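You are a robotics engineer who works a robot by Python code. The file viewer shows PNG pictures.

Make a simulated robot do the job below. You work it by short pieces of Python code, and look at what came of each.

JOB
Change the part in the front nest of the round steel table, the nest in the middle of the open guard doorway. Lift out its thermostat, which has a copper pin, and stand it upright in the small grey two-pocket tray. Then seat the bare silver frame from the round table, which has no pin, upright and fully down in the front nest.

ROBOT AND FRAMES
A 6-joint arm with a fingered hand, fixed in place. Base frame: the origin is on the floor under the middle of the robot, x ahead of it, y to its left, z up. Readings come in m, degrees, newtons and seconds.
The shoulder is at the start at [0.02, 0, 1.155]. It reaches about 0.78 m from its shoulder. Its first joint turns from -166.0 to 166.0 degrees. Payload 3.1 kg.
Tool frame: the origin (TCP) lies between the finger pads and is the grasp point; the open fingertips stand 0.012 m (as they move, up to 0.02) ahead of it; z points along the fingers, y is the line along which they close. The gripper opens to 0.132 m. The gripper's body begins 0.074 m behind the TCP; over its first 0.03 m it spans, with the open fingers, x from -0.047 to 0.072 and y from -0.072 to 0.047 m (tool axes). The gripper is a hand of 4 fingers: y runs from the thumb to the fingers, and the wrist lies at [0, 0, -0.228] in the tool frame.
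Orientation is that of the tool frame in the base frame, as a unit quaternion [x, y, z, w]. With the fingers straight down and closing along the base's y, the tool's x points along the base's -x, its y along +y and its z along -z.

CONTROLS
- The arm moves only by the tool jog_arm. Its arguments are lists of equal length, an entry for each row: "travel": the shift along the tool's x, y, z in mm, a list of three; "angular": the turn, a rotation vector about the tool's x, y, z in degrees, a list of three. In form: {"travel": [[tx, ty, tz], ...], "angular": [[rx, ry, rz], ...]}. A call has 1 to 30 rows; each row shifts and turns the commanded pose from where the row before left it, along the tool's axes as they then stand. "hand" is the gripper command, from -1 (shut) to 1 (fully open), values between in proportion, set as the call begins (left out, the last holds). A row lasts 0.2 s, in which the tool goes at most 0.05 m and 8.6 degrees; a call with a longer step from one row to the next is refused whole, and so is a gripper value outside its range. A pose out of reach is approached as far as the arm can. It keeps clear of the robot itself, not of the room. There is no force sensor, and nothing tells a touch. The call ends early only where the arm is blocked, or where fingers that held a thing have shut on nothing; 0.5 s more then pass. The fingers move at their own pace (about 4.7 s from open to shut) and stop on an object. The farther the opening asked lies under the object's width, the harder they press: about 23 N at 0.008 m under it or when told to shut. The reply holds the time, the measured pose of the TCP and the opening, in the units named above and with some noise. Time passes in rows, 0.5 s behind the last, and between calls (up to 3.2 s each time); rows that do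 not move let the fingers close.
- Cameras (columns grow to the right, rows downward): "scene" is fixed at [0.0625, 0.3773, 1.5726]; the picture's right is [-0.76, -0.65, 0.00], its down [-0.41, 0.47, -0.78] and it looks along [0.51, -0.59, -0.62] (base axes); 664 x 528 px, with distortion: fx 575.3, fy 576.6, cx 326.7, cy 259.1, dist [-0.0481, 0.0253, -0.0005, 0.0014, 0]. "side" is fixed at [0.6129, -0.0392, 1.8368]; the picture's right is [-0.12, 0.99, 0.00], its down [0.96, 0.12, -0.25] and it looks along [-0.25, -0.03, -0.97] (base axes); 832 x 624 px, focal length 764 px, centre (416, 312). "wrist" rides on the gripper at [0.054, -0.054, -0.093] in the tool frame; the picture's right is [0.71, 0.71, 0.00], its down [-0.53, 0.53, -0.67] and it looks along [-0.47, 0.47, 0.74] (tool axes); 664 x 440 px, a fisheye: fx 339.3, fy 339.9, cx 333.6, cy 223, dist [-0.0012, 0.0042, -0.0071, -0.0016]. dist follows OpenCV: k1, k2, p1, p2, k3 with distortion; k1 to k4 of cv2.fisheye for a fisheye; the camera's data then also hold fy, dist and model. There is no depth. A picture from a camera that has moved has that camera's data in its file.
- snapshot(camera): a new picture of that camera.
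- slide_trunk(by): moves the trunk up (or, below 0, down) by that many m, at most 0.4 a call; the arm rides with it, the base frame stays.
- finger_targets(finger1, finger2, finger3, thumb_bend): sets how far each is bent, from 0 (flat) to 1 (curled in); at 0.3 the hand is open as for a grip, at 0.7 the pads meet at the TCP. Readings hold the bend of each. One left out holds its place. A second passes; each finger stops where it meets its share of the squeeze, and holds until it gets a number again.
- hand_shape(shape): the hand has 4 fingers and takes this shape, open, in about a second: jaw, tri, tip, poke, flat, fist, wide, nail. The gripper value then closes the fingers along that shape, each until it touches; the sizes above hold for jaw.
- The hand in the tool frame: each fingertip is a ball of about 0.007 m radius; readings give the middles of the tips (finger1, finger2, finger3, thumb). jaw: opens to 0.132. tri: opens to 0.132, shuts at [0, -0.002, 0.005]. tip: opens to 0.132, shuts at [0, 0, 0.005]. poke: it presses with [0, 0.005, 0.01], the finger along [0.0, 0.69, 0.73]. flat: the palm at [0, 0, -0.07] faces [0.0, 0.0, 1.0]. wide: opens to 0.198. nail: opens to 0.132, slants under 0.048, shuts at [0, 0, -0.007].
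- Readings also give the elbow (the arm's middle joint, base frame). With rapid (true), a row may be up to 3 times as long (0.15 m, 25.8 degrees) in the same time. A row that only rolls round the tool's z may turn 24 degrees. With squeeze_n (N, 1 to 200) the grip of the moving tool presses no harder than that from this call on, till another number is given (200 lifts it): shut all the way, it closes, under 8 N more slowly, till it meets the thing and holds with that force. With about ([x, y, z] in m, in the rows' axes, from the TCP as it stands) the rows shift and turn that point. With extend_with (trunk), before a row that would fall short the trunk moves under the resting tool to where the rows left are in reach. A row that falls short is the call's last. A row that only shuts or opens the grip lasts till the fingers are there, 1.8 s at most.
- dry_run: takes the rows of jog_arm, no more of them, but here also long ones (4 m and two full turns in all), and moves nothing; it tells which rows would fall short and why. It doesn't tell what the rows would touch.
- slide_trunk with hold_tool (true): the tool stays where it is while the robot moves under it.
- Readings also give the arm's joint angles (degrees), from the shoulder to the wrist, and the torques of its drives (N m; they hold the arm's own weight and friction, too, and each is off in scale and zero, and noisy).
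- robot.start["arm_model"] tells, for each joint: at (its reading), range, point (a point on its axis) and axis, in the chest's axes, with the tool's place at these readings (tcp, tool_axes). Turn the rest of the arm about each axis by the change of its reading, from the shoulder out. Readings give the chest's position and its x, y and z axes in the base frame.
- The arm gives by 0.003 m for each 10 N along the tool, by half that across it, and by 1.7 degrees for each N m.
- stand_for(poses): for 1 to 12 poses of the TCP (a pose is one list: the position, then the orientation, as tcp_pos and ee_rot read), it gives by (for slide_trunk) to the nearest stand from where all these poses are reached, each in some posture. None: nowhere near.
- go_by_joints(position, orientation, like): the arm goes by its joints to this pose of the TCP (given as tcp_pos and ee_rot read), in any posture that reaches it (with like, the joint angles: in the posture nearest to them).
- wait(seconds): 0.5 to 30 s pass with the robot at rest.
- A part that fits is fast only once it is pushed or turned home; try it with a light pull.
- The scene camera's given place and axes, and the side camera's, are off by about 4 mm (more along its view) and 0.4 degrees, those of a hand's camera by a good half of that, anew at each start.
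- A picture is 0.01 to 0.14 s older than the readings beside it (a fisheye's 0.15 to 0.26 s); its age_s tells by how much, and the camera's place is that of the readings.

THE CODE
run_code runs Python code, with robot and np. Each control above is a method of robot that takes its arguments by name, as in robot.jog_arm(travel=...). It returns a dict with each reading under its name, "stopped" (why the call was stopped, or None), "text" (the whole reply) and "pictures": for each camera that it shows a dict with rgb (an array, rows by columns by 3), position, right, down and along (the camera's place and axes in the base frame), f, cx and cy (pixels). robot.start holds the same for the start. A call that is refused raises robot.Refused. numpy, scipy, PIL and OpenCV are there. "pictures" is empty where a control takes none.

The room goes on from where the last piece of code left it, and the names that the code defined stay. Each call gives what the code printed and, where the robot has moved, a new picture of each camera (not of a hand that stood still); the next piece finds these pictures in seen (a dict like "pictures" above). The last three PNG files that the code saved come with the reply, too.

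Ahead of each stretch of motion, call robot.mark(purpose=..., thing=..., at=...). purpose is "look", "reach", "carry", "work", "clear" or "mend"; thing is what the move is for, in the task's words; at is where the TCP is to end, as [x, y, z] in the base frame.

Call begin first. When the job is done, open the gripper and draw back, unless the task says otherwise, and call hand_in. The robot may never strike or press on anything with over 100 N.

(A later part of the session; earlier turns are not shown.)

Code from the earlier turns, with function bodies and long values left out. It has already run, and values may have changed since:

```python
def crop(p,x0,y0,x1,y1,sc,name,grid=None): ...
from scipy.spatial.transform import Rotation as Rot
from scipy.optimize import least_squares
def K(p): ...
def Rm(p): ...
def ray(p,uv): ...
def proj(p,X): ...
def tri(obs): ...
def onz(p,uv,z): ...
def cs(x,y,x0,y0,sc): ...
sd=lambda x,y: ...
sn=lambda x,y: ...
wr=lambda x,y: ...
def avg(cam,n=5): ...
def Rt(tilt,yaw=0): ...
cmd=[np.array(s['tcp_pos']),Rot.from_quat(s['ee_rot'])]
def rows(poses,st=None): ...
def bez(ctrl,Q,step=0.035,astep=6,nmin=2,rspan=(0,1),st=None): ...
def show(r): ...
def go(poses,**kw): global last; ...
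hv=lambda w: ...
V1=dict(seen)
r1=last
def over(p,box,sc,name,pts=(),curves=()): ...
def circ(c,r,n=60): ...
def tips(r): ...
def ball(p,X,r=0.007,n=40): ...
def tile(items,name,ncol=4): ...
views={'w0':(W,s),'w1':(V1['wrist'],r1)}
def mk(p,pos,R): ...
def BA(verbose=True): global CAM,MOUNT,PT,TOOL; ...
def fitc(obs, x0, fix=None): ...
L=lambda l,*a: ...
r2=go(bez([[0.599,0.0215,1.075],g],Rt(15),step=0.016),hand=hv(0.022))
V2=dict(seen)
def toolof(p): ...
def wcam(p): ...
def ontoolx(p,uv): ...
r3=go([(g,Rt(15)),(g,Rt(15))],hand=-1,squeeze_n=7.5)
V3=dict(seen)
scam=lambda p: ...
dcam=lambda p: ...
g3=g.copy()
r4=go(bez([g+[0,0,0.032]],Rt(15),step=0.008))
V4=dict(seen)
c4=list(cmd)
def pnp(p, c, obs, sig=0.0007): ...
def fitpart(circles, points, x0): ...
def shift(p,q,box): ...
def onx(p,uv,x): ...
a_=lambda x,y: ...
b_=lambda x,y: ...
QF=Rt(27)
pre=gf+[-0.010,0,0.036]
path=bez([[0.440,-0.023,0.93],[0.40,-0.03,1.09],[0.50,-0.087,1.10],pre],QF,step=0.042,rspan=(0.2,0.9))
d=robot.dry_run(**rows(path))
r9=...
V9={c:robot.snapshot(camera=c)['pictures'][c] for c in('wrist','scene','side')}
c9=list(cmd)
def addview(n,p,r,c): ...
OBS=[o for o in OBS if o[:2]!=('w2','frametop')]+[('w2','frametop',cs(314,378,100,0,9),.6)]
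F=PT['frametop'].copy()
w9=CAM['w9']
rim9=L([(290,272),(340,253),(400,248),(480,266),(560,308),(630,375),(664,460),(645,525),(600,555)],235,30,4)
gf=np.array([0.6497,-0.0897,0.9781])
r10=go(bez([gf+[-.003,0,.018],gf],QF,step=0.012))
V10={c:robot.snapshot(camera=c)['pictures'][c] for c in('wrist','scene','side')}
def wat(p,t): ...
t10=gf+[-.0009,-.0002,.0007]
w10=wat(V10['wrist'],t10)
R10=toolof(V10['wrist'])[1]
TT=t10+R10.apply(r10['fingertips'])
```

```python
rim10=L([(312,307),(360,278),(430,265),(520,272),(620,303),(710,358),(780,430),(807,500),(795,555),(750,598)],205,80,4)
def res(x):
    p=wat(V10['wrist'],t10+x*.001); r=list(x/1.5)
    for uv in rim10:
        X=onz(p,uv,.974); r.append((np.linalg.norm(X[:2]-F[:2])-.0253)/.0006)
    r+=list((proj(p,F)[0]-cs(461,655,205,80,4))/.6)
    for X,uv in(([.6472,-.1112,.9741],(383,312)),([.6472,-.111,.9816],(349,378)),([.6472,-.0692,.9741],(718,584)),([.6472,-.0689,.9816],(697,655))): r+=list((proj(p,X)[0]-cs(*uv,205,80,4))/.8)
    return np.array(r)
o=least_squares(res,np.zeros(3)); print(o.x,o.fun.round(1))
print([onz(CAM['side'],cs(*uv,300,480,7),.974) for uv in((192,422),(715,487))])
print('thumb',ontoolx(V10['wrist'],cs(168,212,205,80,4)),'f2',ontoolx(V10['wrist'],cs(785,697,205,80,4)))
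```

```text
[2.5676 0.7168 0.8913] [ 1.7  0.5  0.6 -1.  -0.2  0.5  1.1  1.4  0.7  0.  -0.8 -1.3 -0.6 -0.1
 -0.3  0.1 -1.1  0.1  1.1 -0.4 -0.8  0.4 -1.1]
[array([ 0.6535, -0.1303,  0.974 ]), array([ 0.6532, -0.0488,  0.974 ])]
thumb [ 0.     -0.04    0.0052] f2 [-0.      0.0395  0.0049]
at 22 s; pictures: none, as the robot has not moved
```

```python
gf=gf+[-.0021,-.0003,-.0010]
robot.mark(purpose='reach',thing='bare silver frame',at=gf.tolist())
r11=go([(gf,QF)]*5,hand=-1,squeeze_n=7.5)
V11={c:robot.snapshot(camera=c)['pictures'][c] for c in('wrist','scene','side')}; c11=list(cmd)
print(toolof(V11['wrist'])[0])
t11=gf+[.0015,.0004,.0015]; w11=wat(V11['wrist'],t11); R11=toolof(V11['wrist'])[1]
TT=t11+R11.apply(r11['fingertips']); print(TT)
over(w11,(205,80,475,310),4,'a.png',[F],[circ([*F[:2],.974],.025)])
over(scam(V11['scene']),(200,215,300,315),9,'b.png')
over(dcam(V11['side']),(300,480,440,590),7,'c.png')
```

```text
stopped None
clock 23.8
tcp_pos [0.6469, -0.0905, 0.9769]
ee_rot [-0.001, 0.973, 0.0, 0.232]
opening 0.0463
bend [0.14, 0.56, 0.12, 0.56]
fingertips [[0.0861, 0.0002, -0.0018], [0.0003, 0.0288, 0.0046], [-0.0914, -0.0003, -0.0042], [-0.0003, -0.029, 0.0048]]
joint angles [9.9, 65.2, 0.0, 43.9, 6.4, 44.4, -103.5]
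joint torques [1.05, -14.37, -1.03, -3.95, 0.14, -0.41, -0.01]
chest position [0.0021, 0.0007, 1.1534]
cmd [ 0.6476 -0.09    0.9771] err mm [-0.7 -0.5 -0.2] rot err [-0.0267  0.1779  0.1114]
[ 0.6479 -0.0909  0.9768]
[[ 0.5715 -0.0894  0.9412]
 [ 0.6509 -0.0608  0.9744]
 [ 0.7287 -0.0899  1.0237]
 [ 0.6516 -0.1186  0.9745]]
at 24 s; pictures: scene, wrist, side, a.png, b.png, c.png
```

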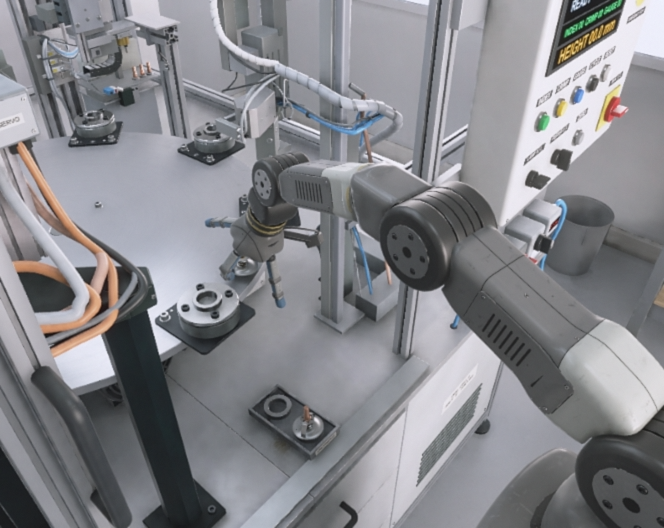

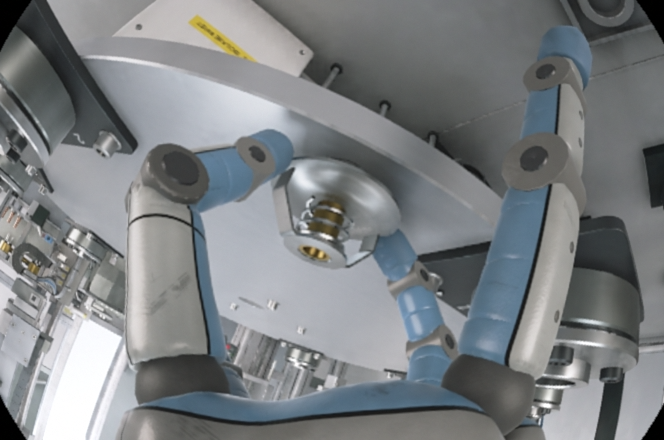

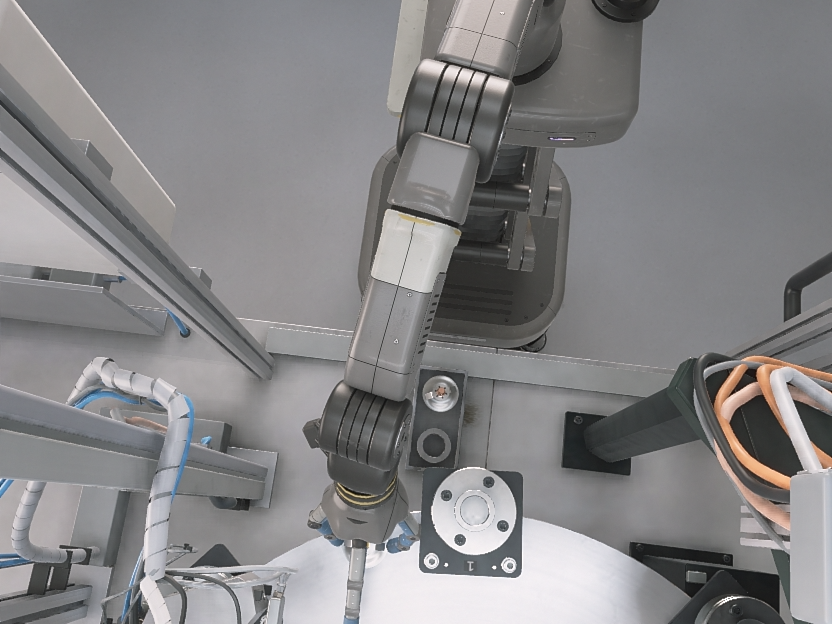

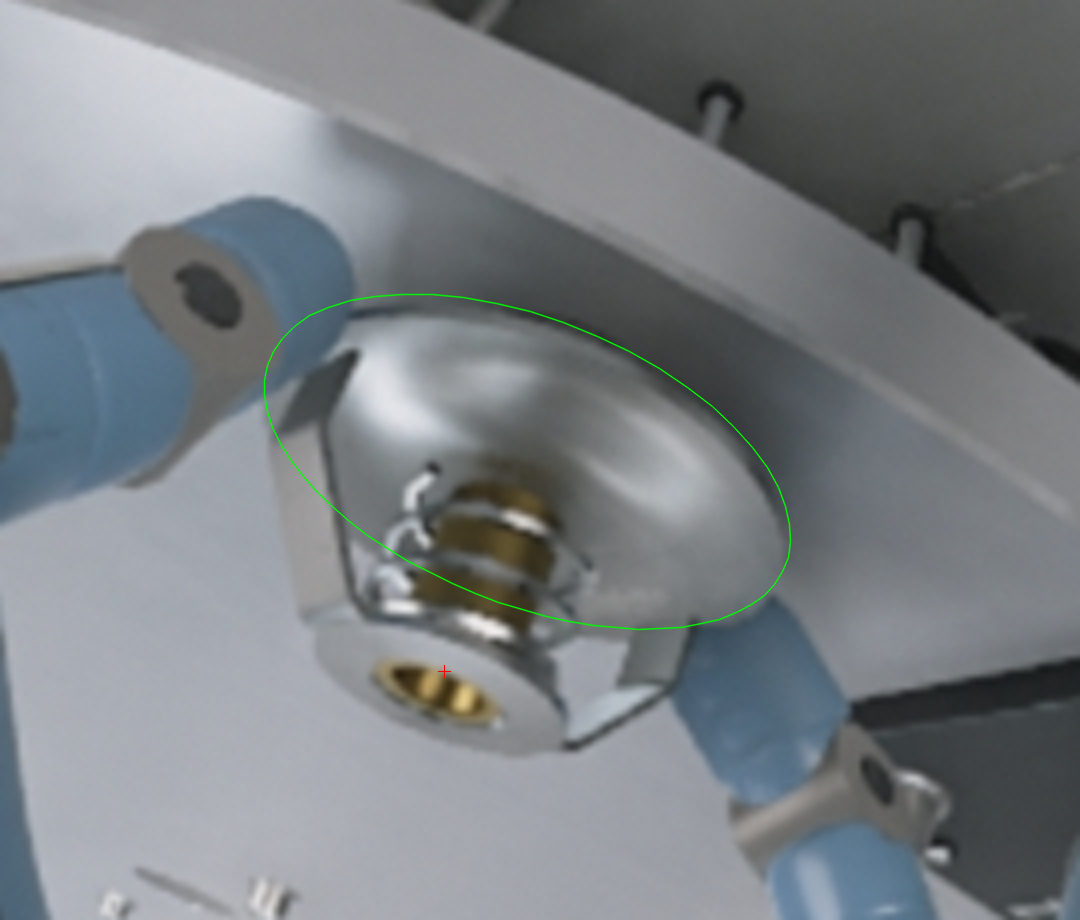

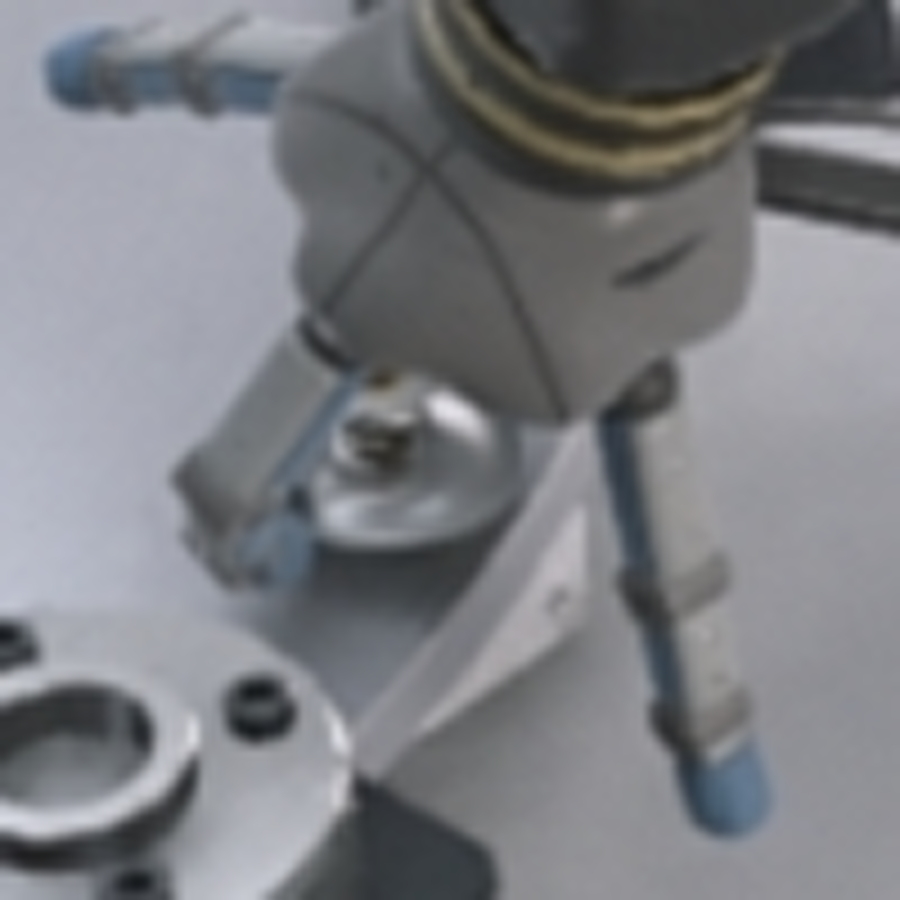

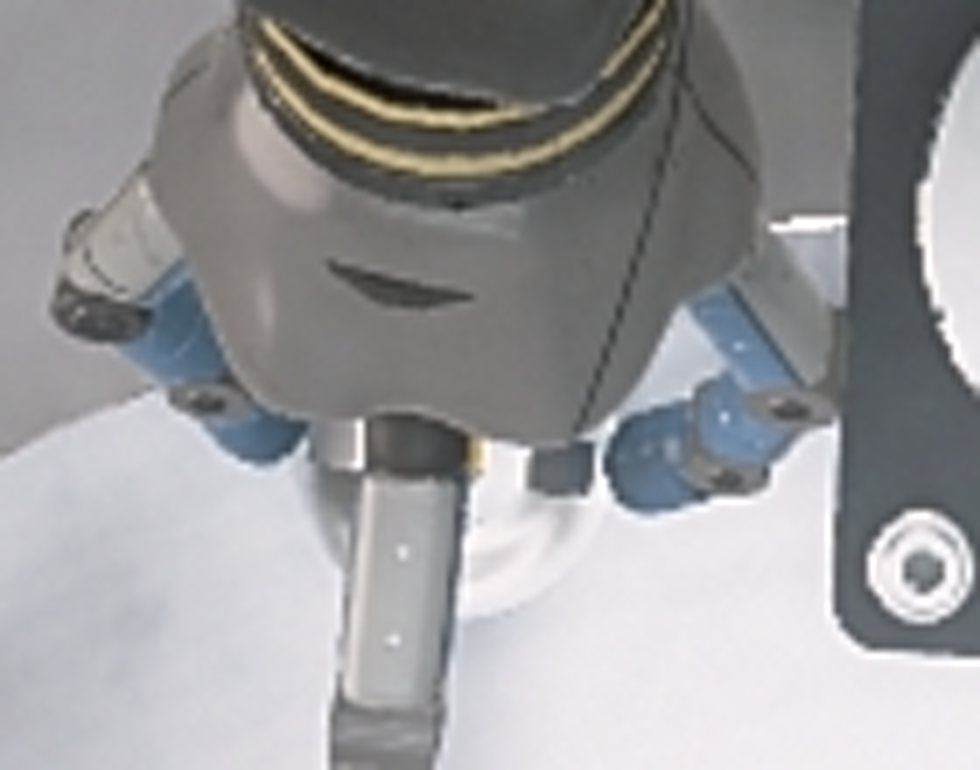

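```python
N=np.mean([PT[k][:2] for k in('boltA','boltB','boltC','boltD')],0);print(N)
robot.mark(purpose='carry',thing='bare silver frame',at=[0.5995,0.022,1.014])
r12=go(bez([gf+[0,0,.012]],QF,step=0.006))
V12={c:robot.snapshot(camera=c)['pictures'][c] for c in('wrist','scene','side')}; c12=list(cmd)
print(toolof(V12['wrist'])[0], shift(V11['wrist'],V12['wrist'],(292,240,340,268)))
over(wcam(V12['wrist']),(205,80,475,310),4,'a.png')
over(scam(V12['scene']),(200,215,300,315),9,'b.png')
over(dcam(V12['side']),(300,480,440,590),7,'c.png')
```

```text
[0.6032 0.0221]
stopped None
clock 25.0
tcp_pos [0.6459, -0.0912, 0.9903]
ee_rot [-0.001, 0.972, 0.0, 0.233]
opening 0.0463
bend [0.18, 0.56, 0.22, 0.56]
fingertips [[0.0839, 0.0006, 0.0003], [-0.0005, 0.0302, 0.0046], [-0.0794, 0.0001, 0.0019], [-0.0003, -0.029, 0.0048]]
joint angles [9.9, 64.2, 0.0, 43.2, 6.2, 46.1, -103.2]
joint torques [0.88, -14.26, -1.26, -4.19, 0.16, -0.41, -0.01]
chest position [0.0021, 0.0007, 1.1534]
cmd [ 0.6476 -0.09    0.9891] err mm [-1.7 -1.2  1.2] rot err [-0.0268  0.0397  0.1115]
[ 0.6479 -0.0915  0.9913] (array([-1.,  0.]), 0.9575539827346802)
at 25 s; pictures: scene, wrist, side, a.png, b.png, c.png
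```

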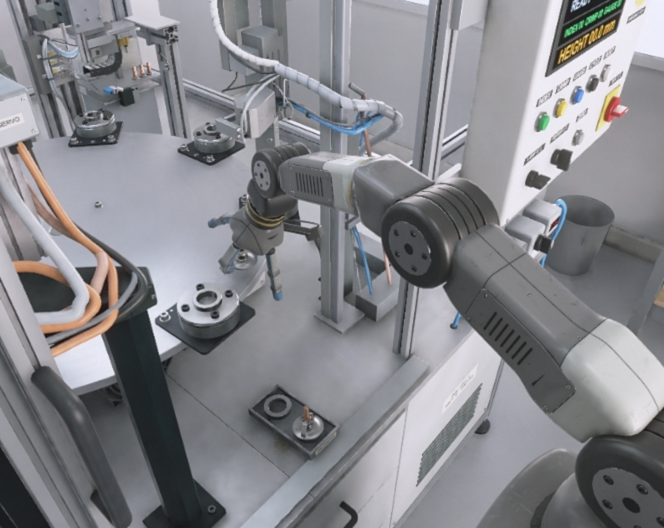

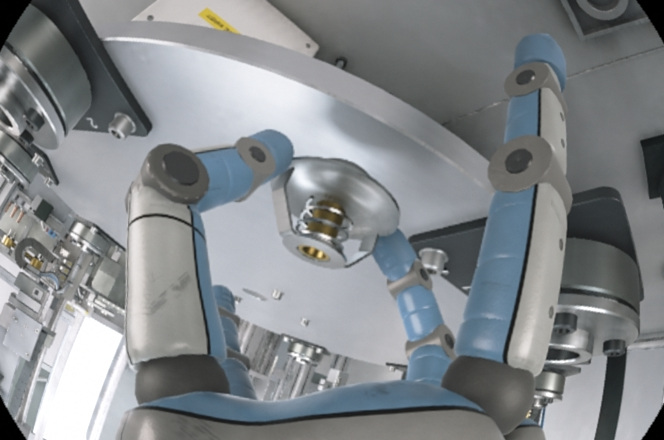

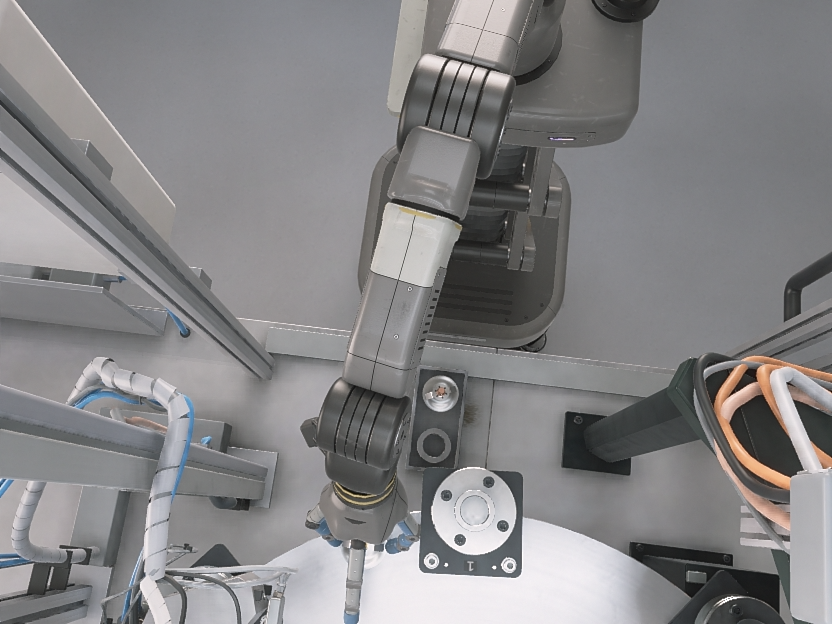

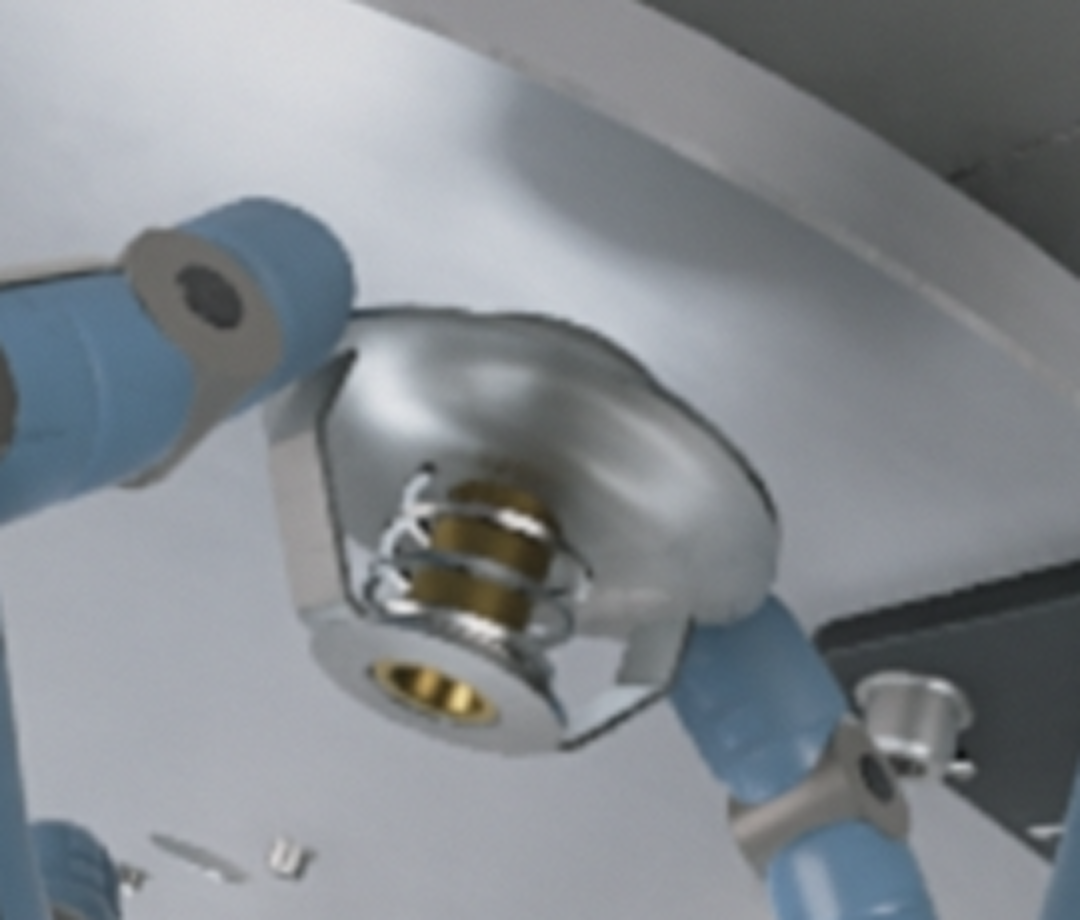

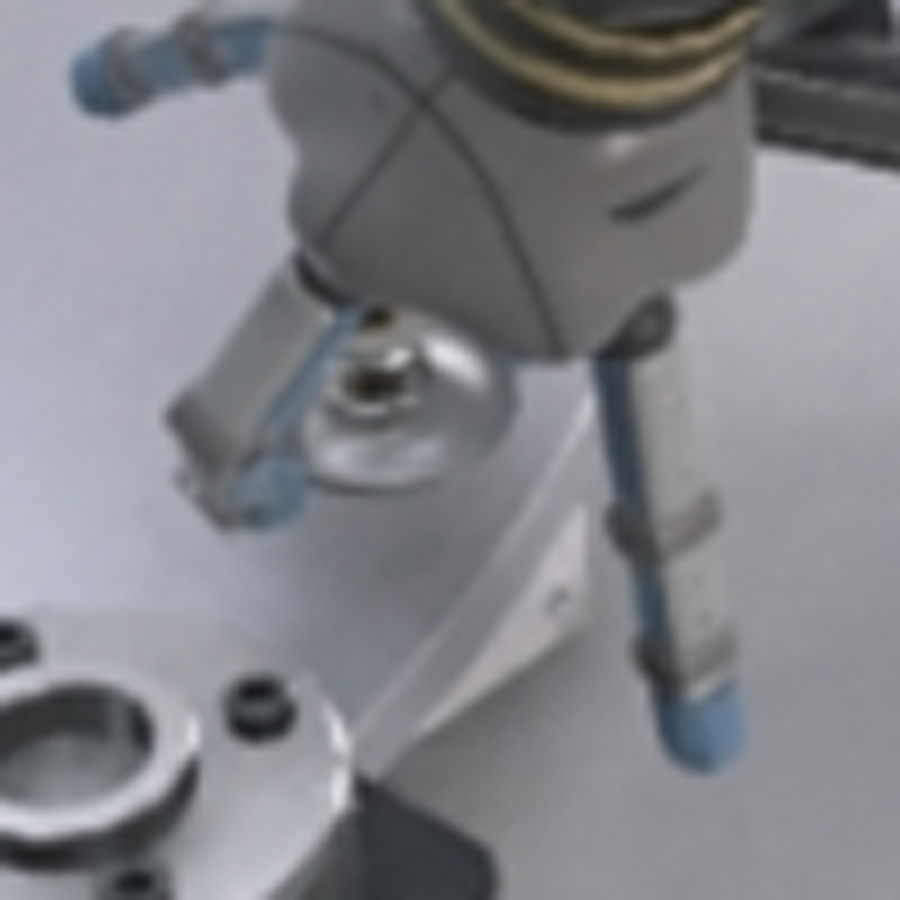

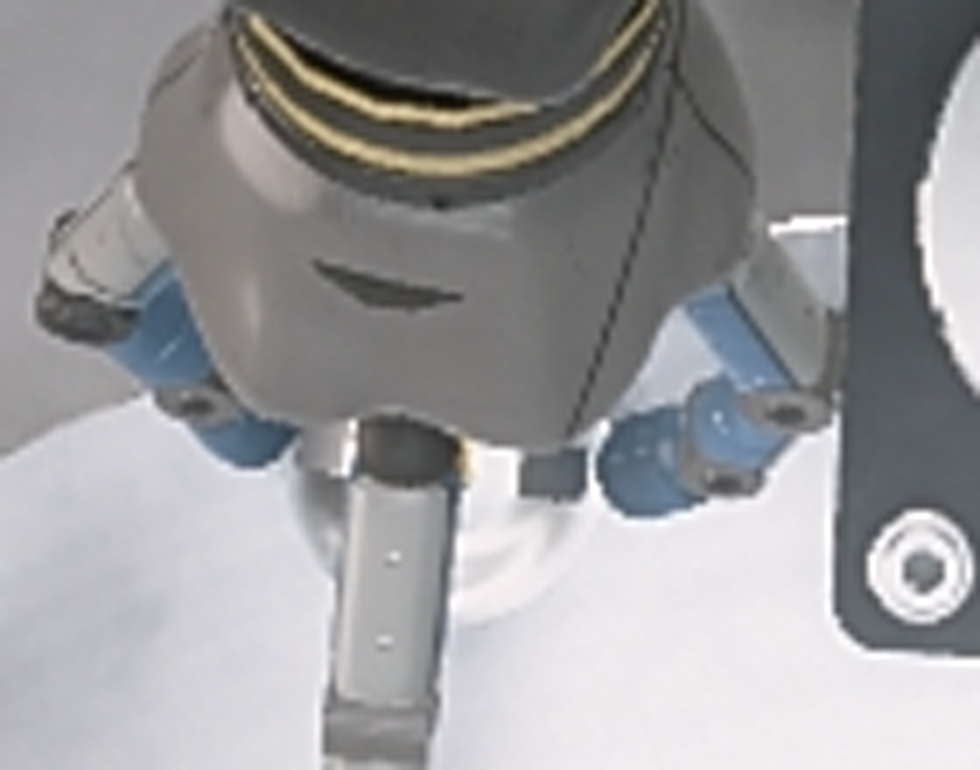

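```python
QN=Rt(27,6)
hov=np.array([0.5984,0.0218,1.0345])
path=bez([[0.645,-0.090,1.06],[0.602,-0.01,1.065],hov],QN,step=0.022,rspan=(0.2,0.9))
d=robot.dry_run(**rows(path)); print(len(path),d['text'],[p.round(3) for p,_ in path])
if 'every row is in reach' in d['text']:
    robot.mark(purpose='carry',thing='bare silver frame',at=[0.5984,0.0218,1.013])
    r13=go(path)
V13={c:robot.snapshot(camera=c)['pictures'][c] for c in('wrist','scene','side')}; c13=list(cmd)
print(toolof(V13['wrist'])[0], shift(V12['wrist'],V13['wrist'],(292,240,340,268)))
over(wcam(V13['wrist']),(225,40,485,290),4,'a.png',[PT[k] for k in PT])
over(scam(V13['scene']),(160,245,260,345),9,'b.png')
over(dcam(V13['side']),(410,455,550,585),7,'c.png')
```

```text
12 every row is in reach
fingertips at the last pose, as now bent (base frame): [[0.523, 0.014, 0.997], [0.597, 0.052, 1.031], [0.669, 0.03, 1.07], [0.603, -0.007, 1.031]] [array([ 0.647, -0.09 ,  0.992]), array([ 0.647, -0.089,  1.001]), array([ 0.645, -0.086,  1.014]), array([ 0.64 , -0.079,  1.028]), array([ 0.633, -0.066,  1.041]), array([ 0.625, -0.05 ,  1.049]), array([ 0.617, -0.032,  1.052]), array([ 0.609, -0.014,  1.051]), array([0.604, 0.001, 1.047]), array([0.6  , 0.012, 1.042]), array([0.599, 0.019, 1.037]), array([0.598, 0.022, 1.034])]
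stopped None
clock 27.8
tcp_pos [0.5983, 0.0228, 1.0357]
ee_rot [-0.05, 0.971, 0.013, 0.234]
opening 0.0463
bend [0.18, 0.56, 0.22, 0.56]
fingertips [[0.0839, 0.0006, 0.0003], [-0.0005, 0.0302, 0.0046], [-0.0794, 0.0001, 0.0019], [-0.0003, -0.029, 0.0048]]
joint angles [-1.3, 44.0, 0.0, 72.1, 3.6, 36.8, -96.9]
joint torques [0.78, -12.81, -1.15, -4.03, 0.16, -0.44, -0.08]
chest position [0.0019, 0.0011, 1.1534]
cmd [0.5984 0.0218 1.0345] err mm [-0.1  1.   1.2] rot err [ 0.116  -0.0925 -0.0791]
[0.5991 0.0214 1.0351] (array([-0.2,  0.2]), 0.8227620124816895)
at 28 s; pictures: scene, wrist, side, a.png, b.png, c.png
```

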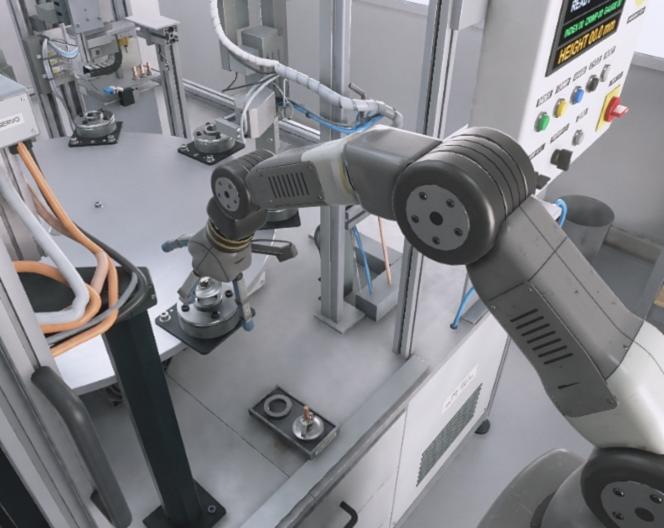

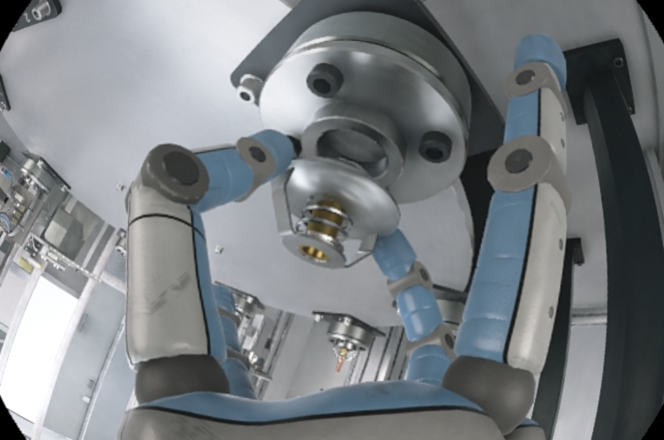

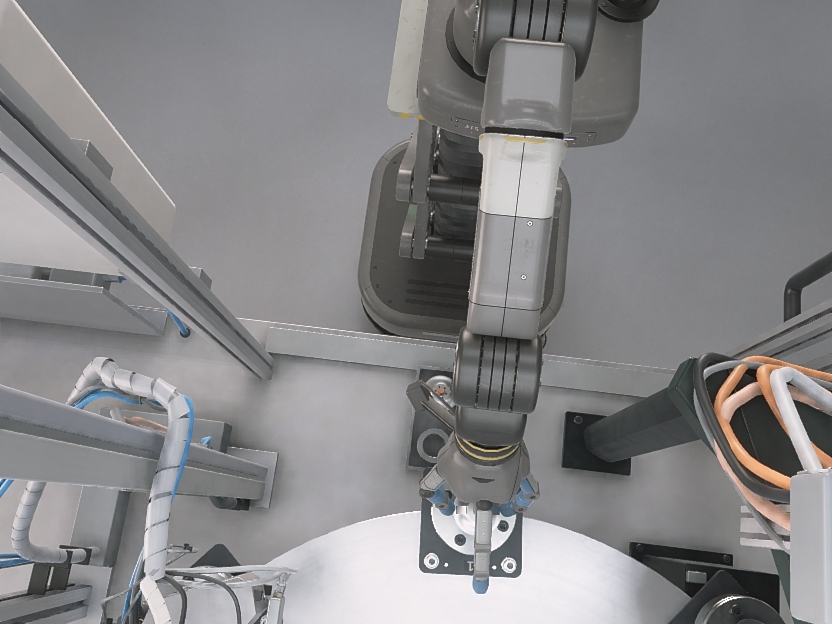

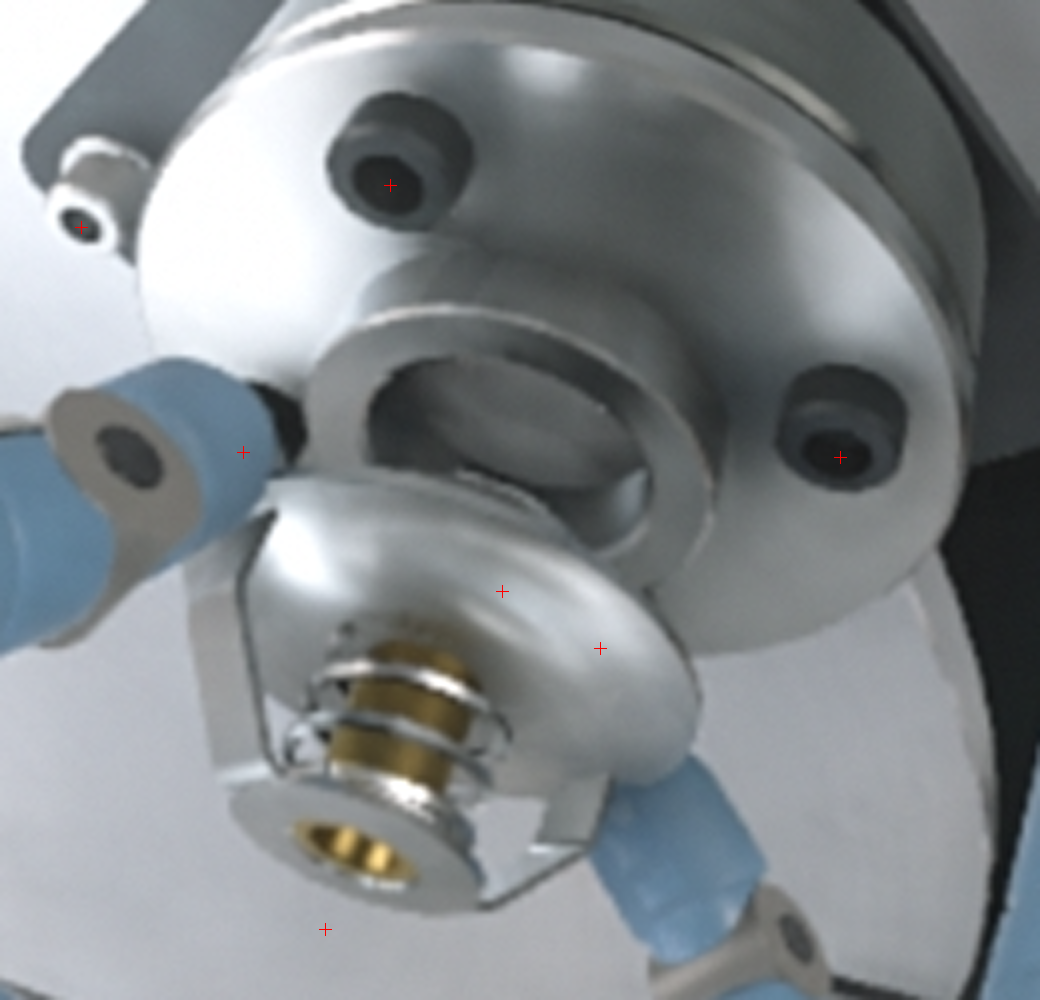

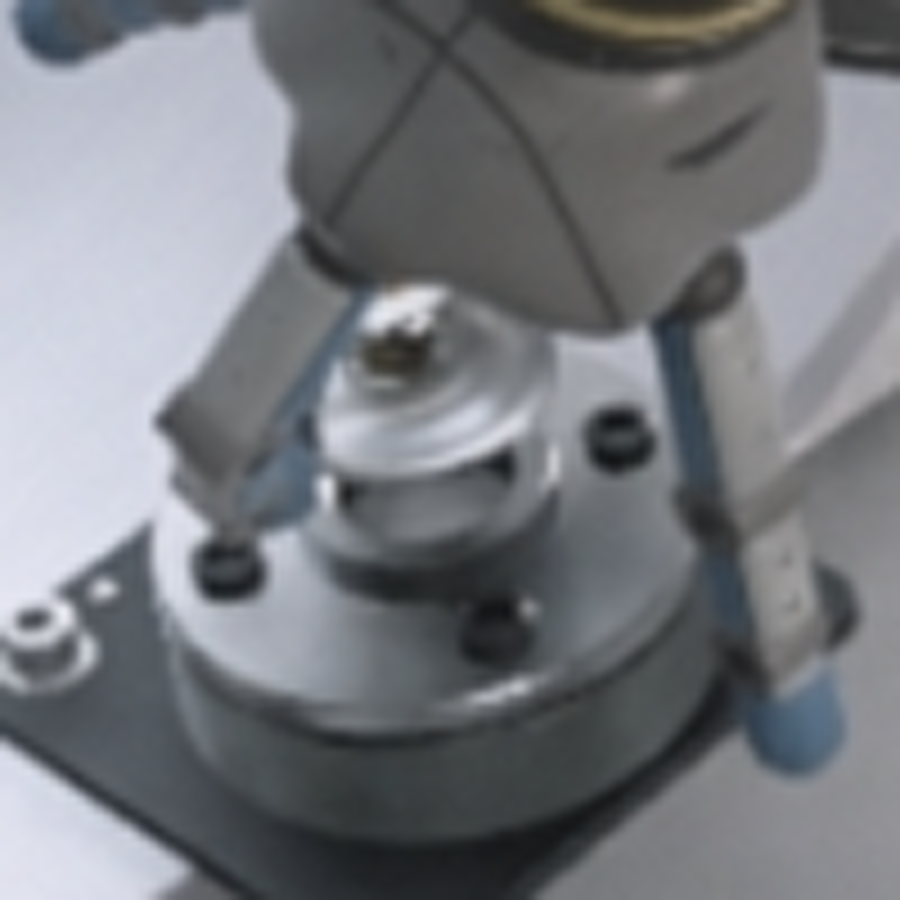

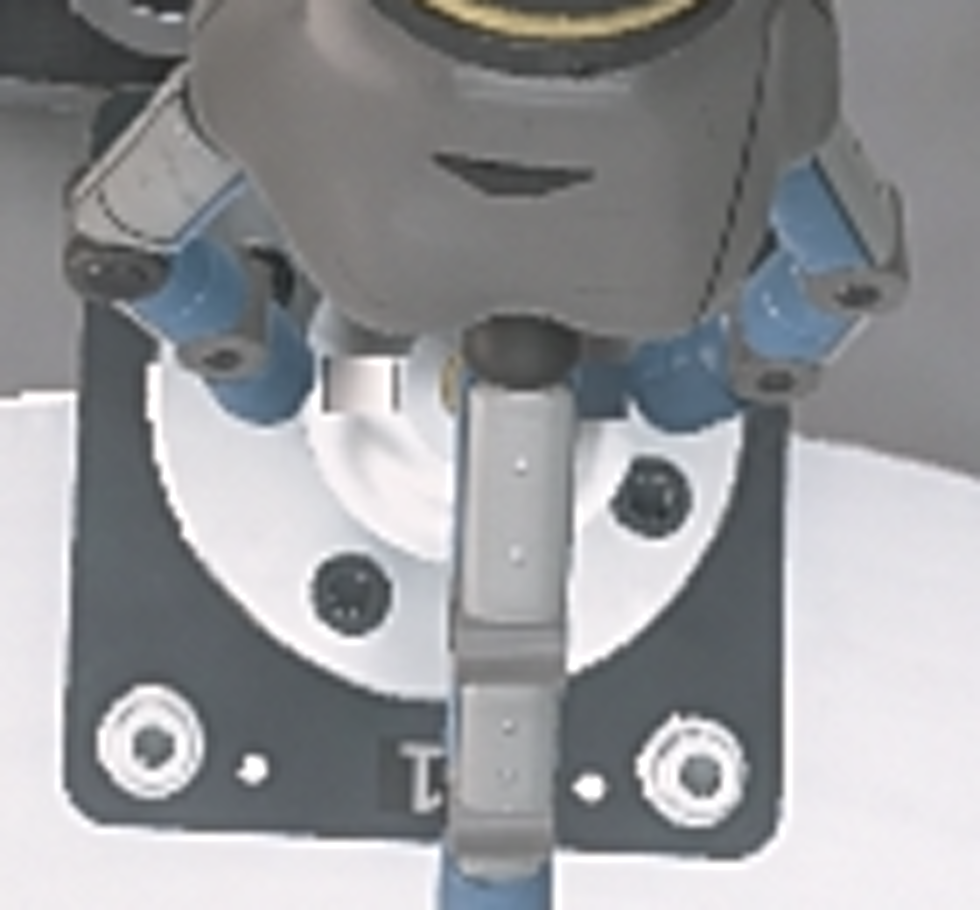

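```python
w13,t13,R13=pnp(V13['wrist'],c13,{k:cs(*v,225,40,4) for k,v in dict(boltA=(388,185),boltB=(836,455),sbolt2=(80,224)).items()},sig=.001)
s13=scam(V13['scene']); d13=dcam(V13['side'])
bi=L([(367,430),(385,380),(440,357),(510,360),(580,388),(635,440),(652,495),(630,537)],225,40,4)
bo=L([(305,410),(330,350),(390,313),(470,303),(560,325),(650,385),(705,460),(712,520),(680,570)],225,40,4)
print('bore',fitc([(w13,bi)],[*N,1.009,.014],{0:N[0],1:N[1]}),fitc([(w13,bo)],[*N,1.009,.02],{0:N[0],1:N[1]}))
print('bore',fitc([(w13,bi)],[*N,1.009,.014],{2:1.009}),fitc([(w13,bo)],[*N,1.009,.02],{2:1.009}))
rw=L([(280,474),(350,467),(430,477),(600,565),(660,620),(700,690),(690,750),(650,782)],225,40,4)
rs=L([(325,450),(410,478),(490,455),(545,400),(556,360)],160,245,9)
rd=L([(306,410),(330,490),(380,540),(440,562),(590,505),(622,455),(325,310)],410,455,7)
dc,ax=fitpart([(w13,0,.0252,rw),(s13,0,.025,rs),(d13,0,.025,rd)],[(w13,.0194,cs(355,850,225,40,4))],[*N,1.032])
print('rim - N',(dc[:2]-N)*1000,'stub - N',((dc-.012*ax)[:2]-N)*1000)
print(fitc([(d13,rd)],[*dc,.025],{2:dc[2],3:.025}),fitc([(s13,rs)],[*dc,.025],{2:dc[2],3:.025}),fitc([(w13,rw)],[*dc,.025],{2:dc[2],3:.0252}))
for h in(.009,.011,.013): print(h,[round(np.linalg.norm((onz(w13,uv,dc[2]-h)-(dc-h*ax))[:2]),4) for uv in L([(500,315),(560,323),(620,352)],205,80,4)])
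```

```text
pnp tool-cmd mm [ 0.2248 -0.3072  0.962 ] res [-0.  -0.2  0.7  0.  -0.5  0.4 -0.1 -0.5  0.2  0.1 -0.1  0.8]
bore (array([0.6031, 0.0222, 1.0072, 0.015 ]), 0.54) (array([0.6032, 0.0221, 1.0075, 0.0215]), 0.69)
bore (array([0.6011, 0.021 , 1.009 , 0.0147]), 0.16) (array([0.6015, 0.0211, 1.009 , 0.0211]), 0.63)
dish [0.603  0.0221 1.0325] tilt [ 1.4204 -4.0903] rms 1.022775086208387
rim - N [-0.2214  0.021 ] stub - N [0.6344 0.3182]
(array([0.6027, 0.0228, 1.0325, 0.025 ]), 0.72) (array([0.6026, 0.0215, 1.0325, 0.025 ]), 1.05) (array([0.6013, 0.0209, 1.0325, 0.0252]), 1.05)
0.009 [np.float64(0.0166), np.float64(0.0176), np.float64(0.0176)]
0.011 [np.float64(0.0143), np.float64(0.0151), np.float64(0.0152)]
0.013 [np.float64(0.0121), np.float64(0.0125), np.float64(0.0128)]
at 28 s; pictures: none, as the robot has not moved
```

```python
c0=np.array([*F[:2],.974])
M=np.array([F,[.6472,-.1112,.9741],[.6472,-.111,.9816],[.6472,-.0692,.9741],[.6472,-.0689,.9816]])-c0
def fit6(w,uvs,circles,x0,tsig=None):
    def res(x):
        R=Rot.from_rotvec([x[3],x[4],0],degrees=True)*Rot.from_euler('z',x[5],degrees=True); n=R.apply([0,0,1.])
        r=list((proj(w,x[:3]+R.apply(M))-uvs).ravel()/.6)
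        for p,rad,l_,sg in circles:
            for uv in l_:
                c=proj(p,x[:3]+R.apply(circ([0,0,0],rad,720))); i=np.argmin(np.linalg.norm(c-uv,axis=1)); tg=c[(i+1)%719]-c[i-1 if i else 718]; tg/=np.linalg.norm(tg); e=uv-c[i]
                r.append((e[0]*tg[1]-e[1]*tg[0])/sg)
        if tsig: r+=list(x[3:5]/tsig)
        return np.array(r)
    o=least_squares(res,x0,x_scale=[.001]*3+[1]*3,diff_step=None); print(o.x,'rms',np.sqrt(np.mean(o.fun**2)).round(2),'sd',np.sqrt(np.diag(np.linalg.inv(o.jac.T@o.jac)))); return o.x
u13=np.array(L([(355,850),(277,511),(241,582),(611,782),(588,845)],225,40,4))
for ts in(None,1.):
    x=fit6(w13,u13,[(w13,.0253,rw,1.),(s13,.025,rs,.5),(d13,.025,rd,.5)],np.r_[N,1.032,0,0,6],ts); print((x[:2]-N)*1000)
x_=fit6(wat(V10['wrist'],t10+[.0026,.0007,.0009]),np.array(L([(461,655),(383,312),(349,378),(718,584),(697,655)],205,80,4)),[(wat(V10['wrist'],t10+[.0026,.0007,.0009]),.0253,rim10,1.),(CAM['side'],.025,L([(450,92),(110,470),(797,440),(470,805),(230,185),(700,205)],335,513,15),.5),(CAM['scene'],.025,L([(192,465),(270,555),(380,578),(520,545),(606,440)],215,235,14),.5)],np.r_[c0,0,0,0])
over(w13,(225,40,485,290),4,'a.png',[x[:3]+[0,0,.0194]],[circ(x[:3],.025),circ(x[:3]-[0,0,.012],.0135),circ([*N,1.0074],.015),circ([*N,1.0074],.0215)])
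over(d13,(440,480,515,550),12,'b.png',[x[:3]+[0,0,.0194]],[circ(x[:3],.025),circ([*N,x[2]],.025)])
over(dcam(V9['side']),(440,480,515,550),12,'c.png',[],[circ([*N,1.0074],.015),circ([*N,1.0074],.0215)])
```

```text
[ 0.6029  0.0225  1.0323  1.8381 -3.0082  6.8426] rms 1.4 sd [0.0002 0.0002 0.0002 0.3848 0.7768 0.5539]
[-0.2619  0.3908]
[ 0.6028  0.0225  1.0322  1.445  -1.7876  6.6784] rms 1.45 sd [0.0002 0.0002 0.0002 0.3448 0.5996 0.5441]
[-0.4006  0.3526]
[ 0.6518 -0.0898  0.9742  0.6658 -1.867   0.4218] rms 0.88 sd [0.0002 0.0002 0.0002 0.3564 0.7272 0.5278]
at 28 s; pictures: a.png, b.png, c.png
```

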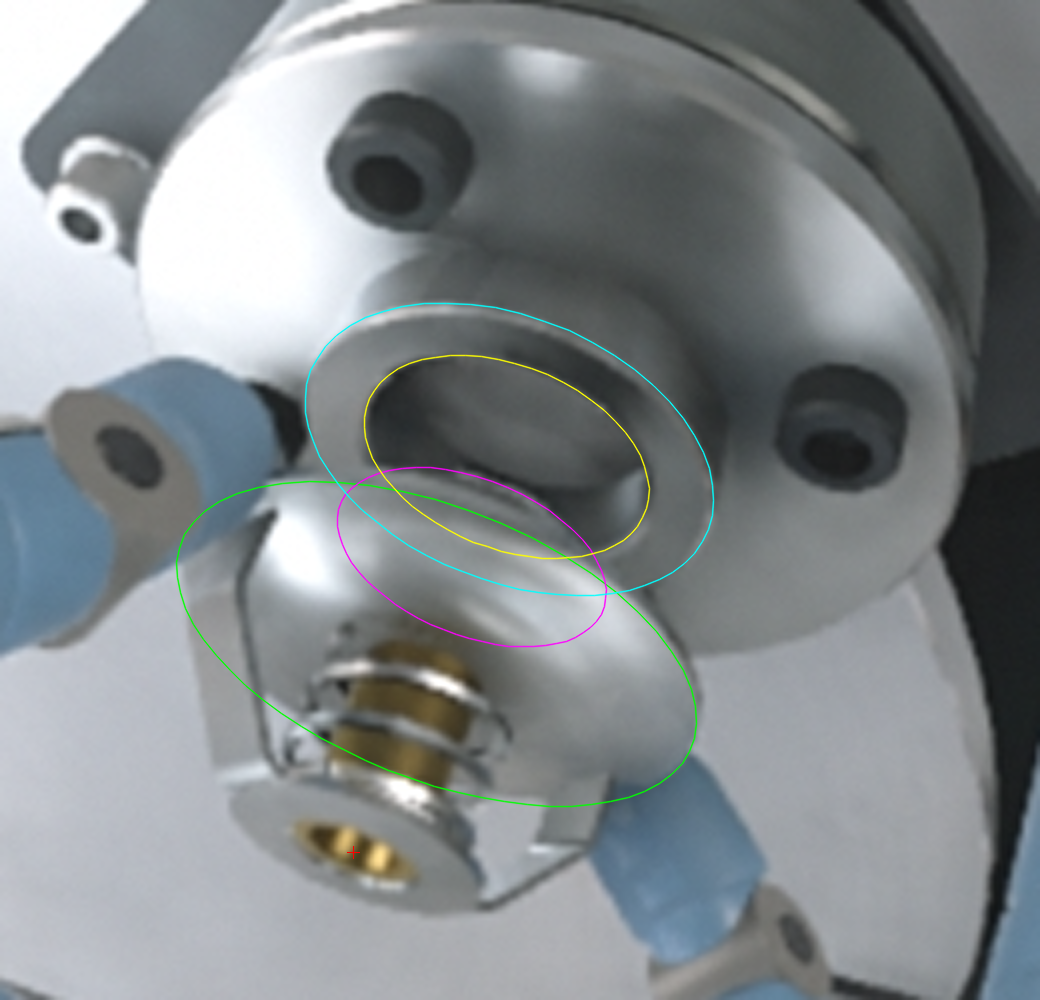

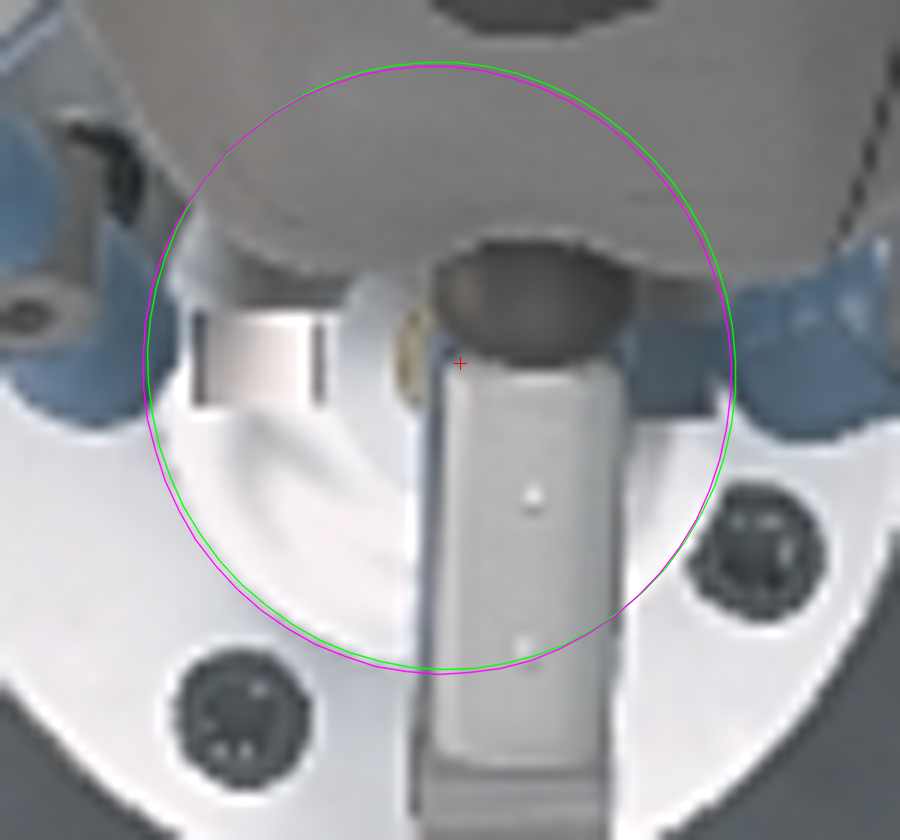

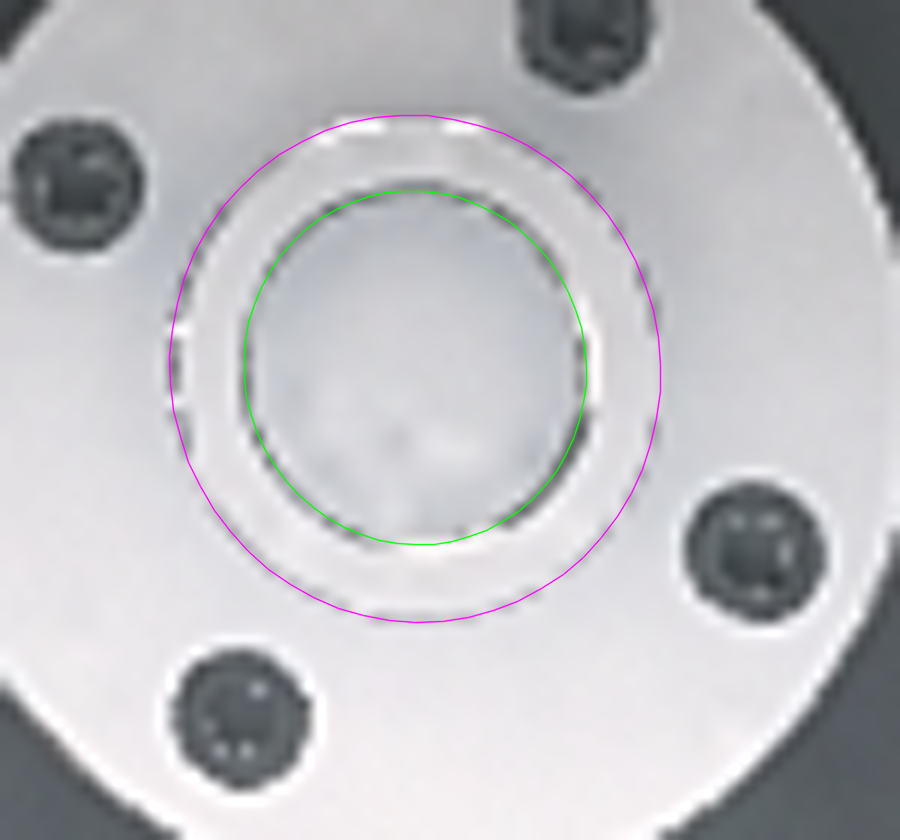

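```python
p14=hov+[0,-.0003,-.016]
robot.mark(purpose='carry',thing='bare silver frame',at=(hov+[0,-.0003,-.0225]).tolist())
r14=go(bez([p14],QN,step=0.005))
V14={c:robot.snapshot(camera=c)['pictures'][c] for c in('wrist','scene','side')}; c14=list(cmd)
print(toolof(V14['wrist'])[0], shift(V13['wrist'],V14['wrist'],(292,240,340,268)))
over(wcam(V14['wrist']),(225,40,485,290),4,'a.png',[PT[k] for k in PT])
over(scam(V14['scene']),(160,245,260,345),9,'b.png')
over(dcam(V14['side']),(440,480,515,550),12,'c.png',[],[circ([*N,1.016],.025)])
```

```text
stopped None
clock 29.1
tcp_pos [0.5972, 0.0211, 1.018]
ee_rot [-0.05, 0.971, 0.013, 0.234]
opening 0.0463
bend [0.18, 0.56, 0.22, 0.56]
fingertips [[0.0839, 0.0006, 0.0003], [-0.0005, 0.0302, 0.0046], [-0.0794, 0.0001, 0.0019], [-0.0003, -0.029, 0.0048]]
joint angles [-1.2, 45.4, 0.0, 73.2, 4.0, 34.4, -97.4]
joint torques [0.9, -12.36, -0.94, -4.14, 0.1, -0.43, 0.0]
chest position [0.0019, 0.0011, 1.1534]
cmd [0.5984 0.0215 1.0185] err mm [-1.2 -0.4 -0.5] rot err [ 0.116  -0.0925 -0.0791]
[0.5984 0.0221 1.0191] (array([0., 0.]), 0.9919484853744507)
at 29 s; pictures: scene, wrist, side, a.png, b.png, c.png
```

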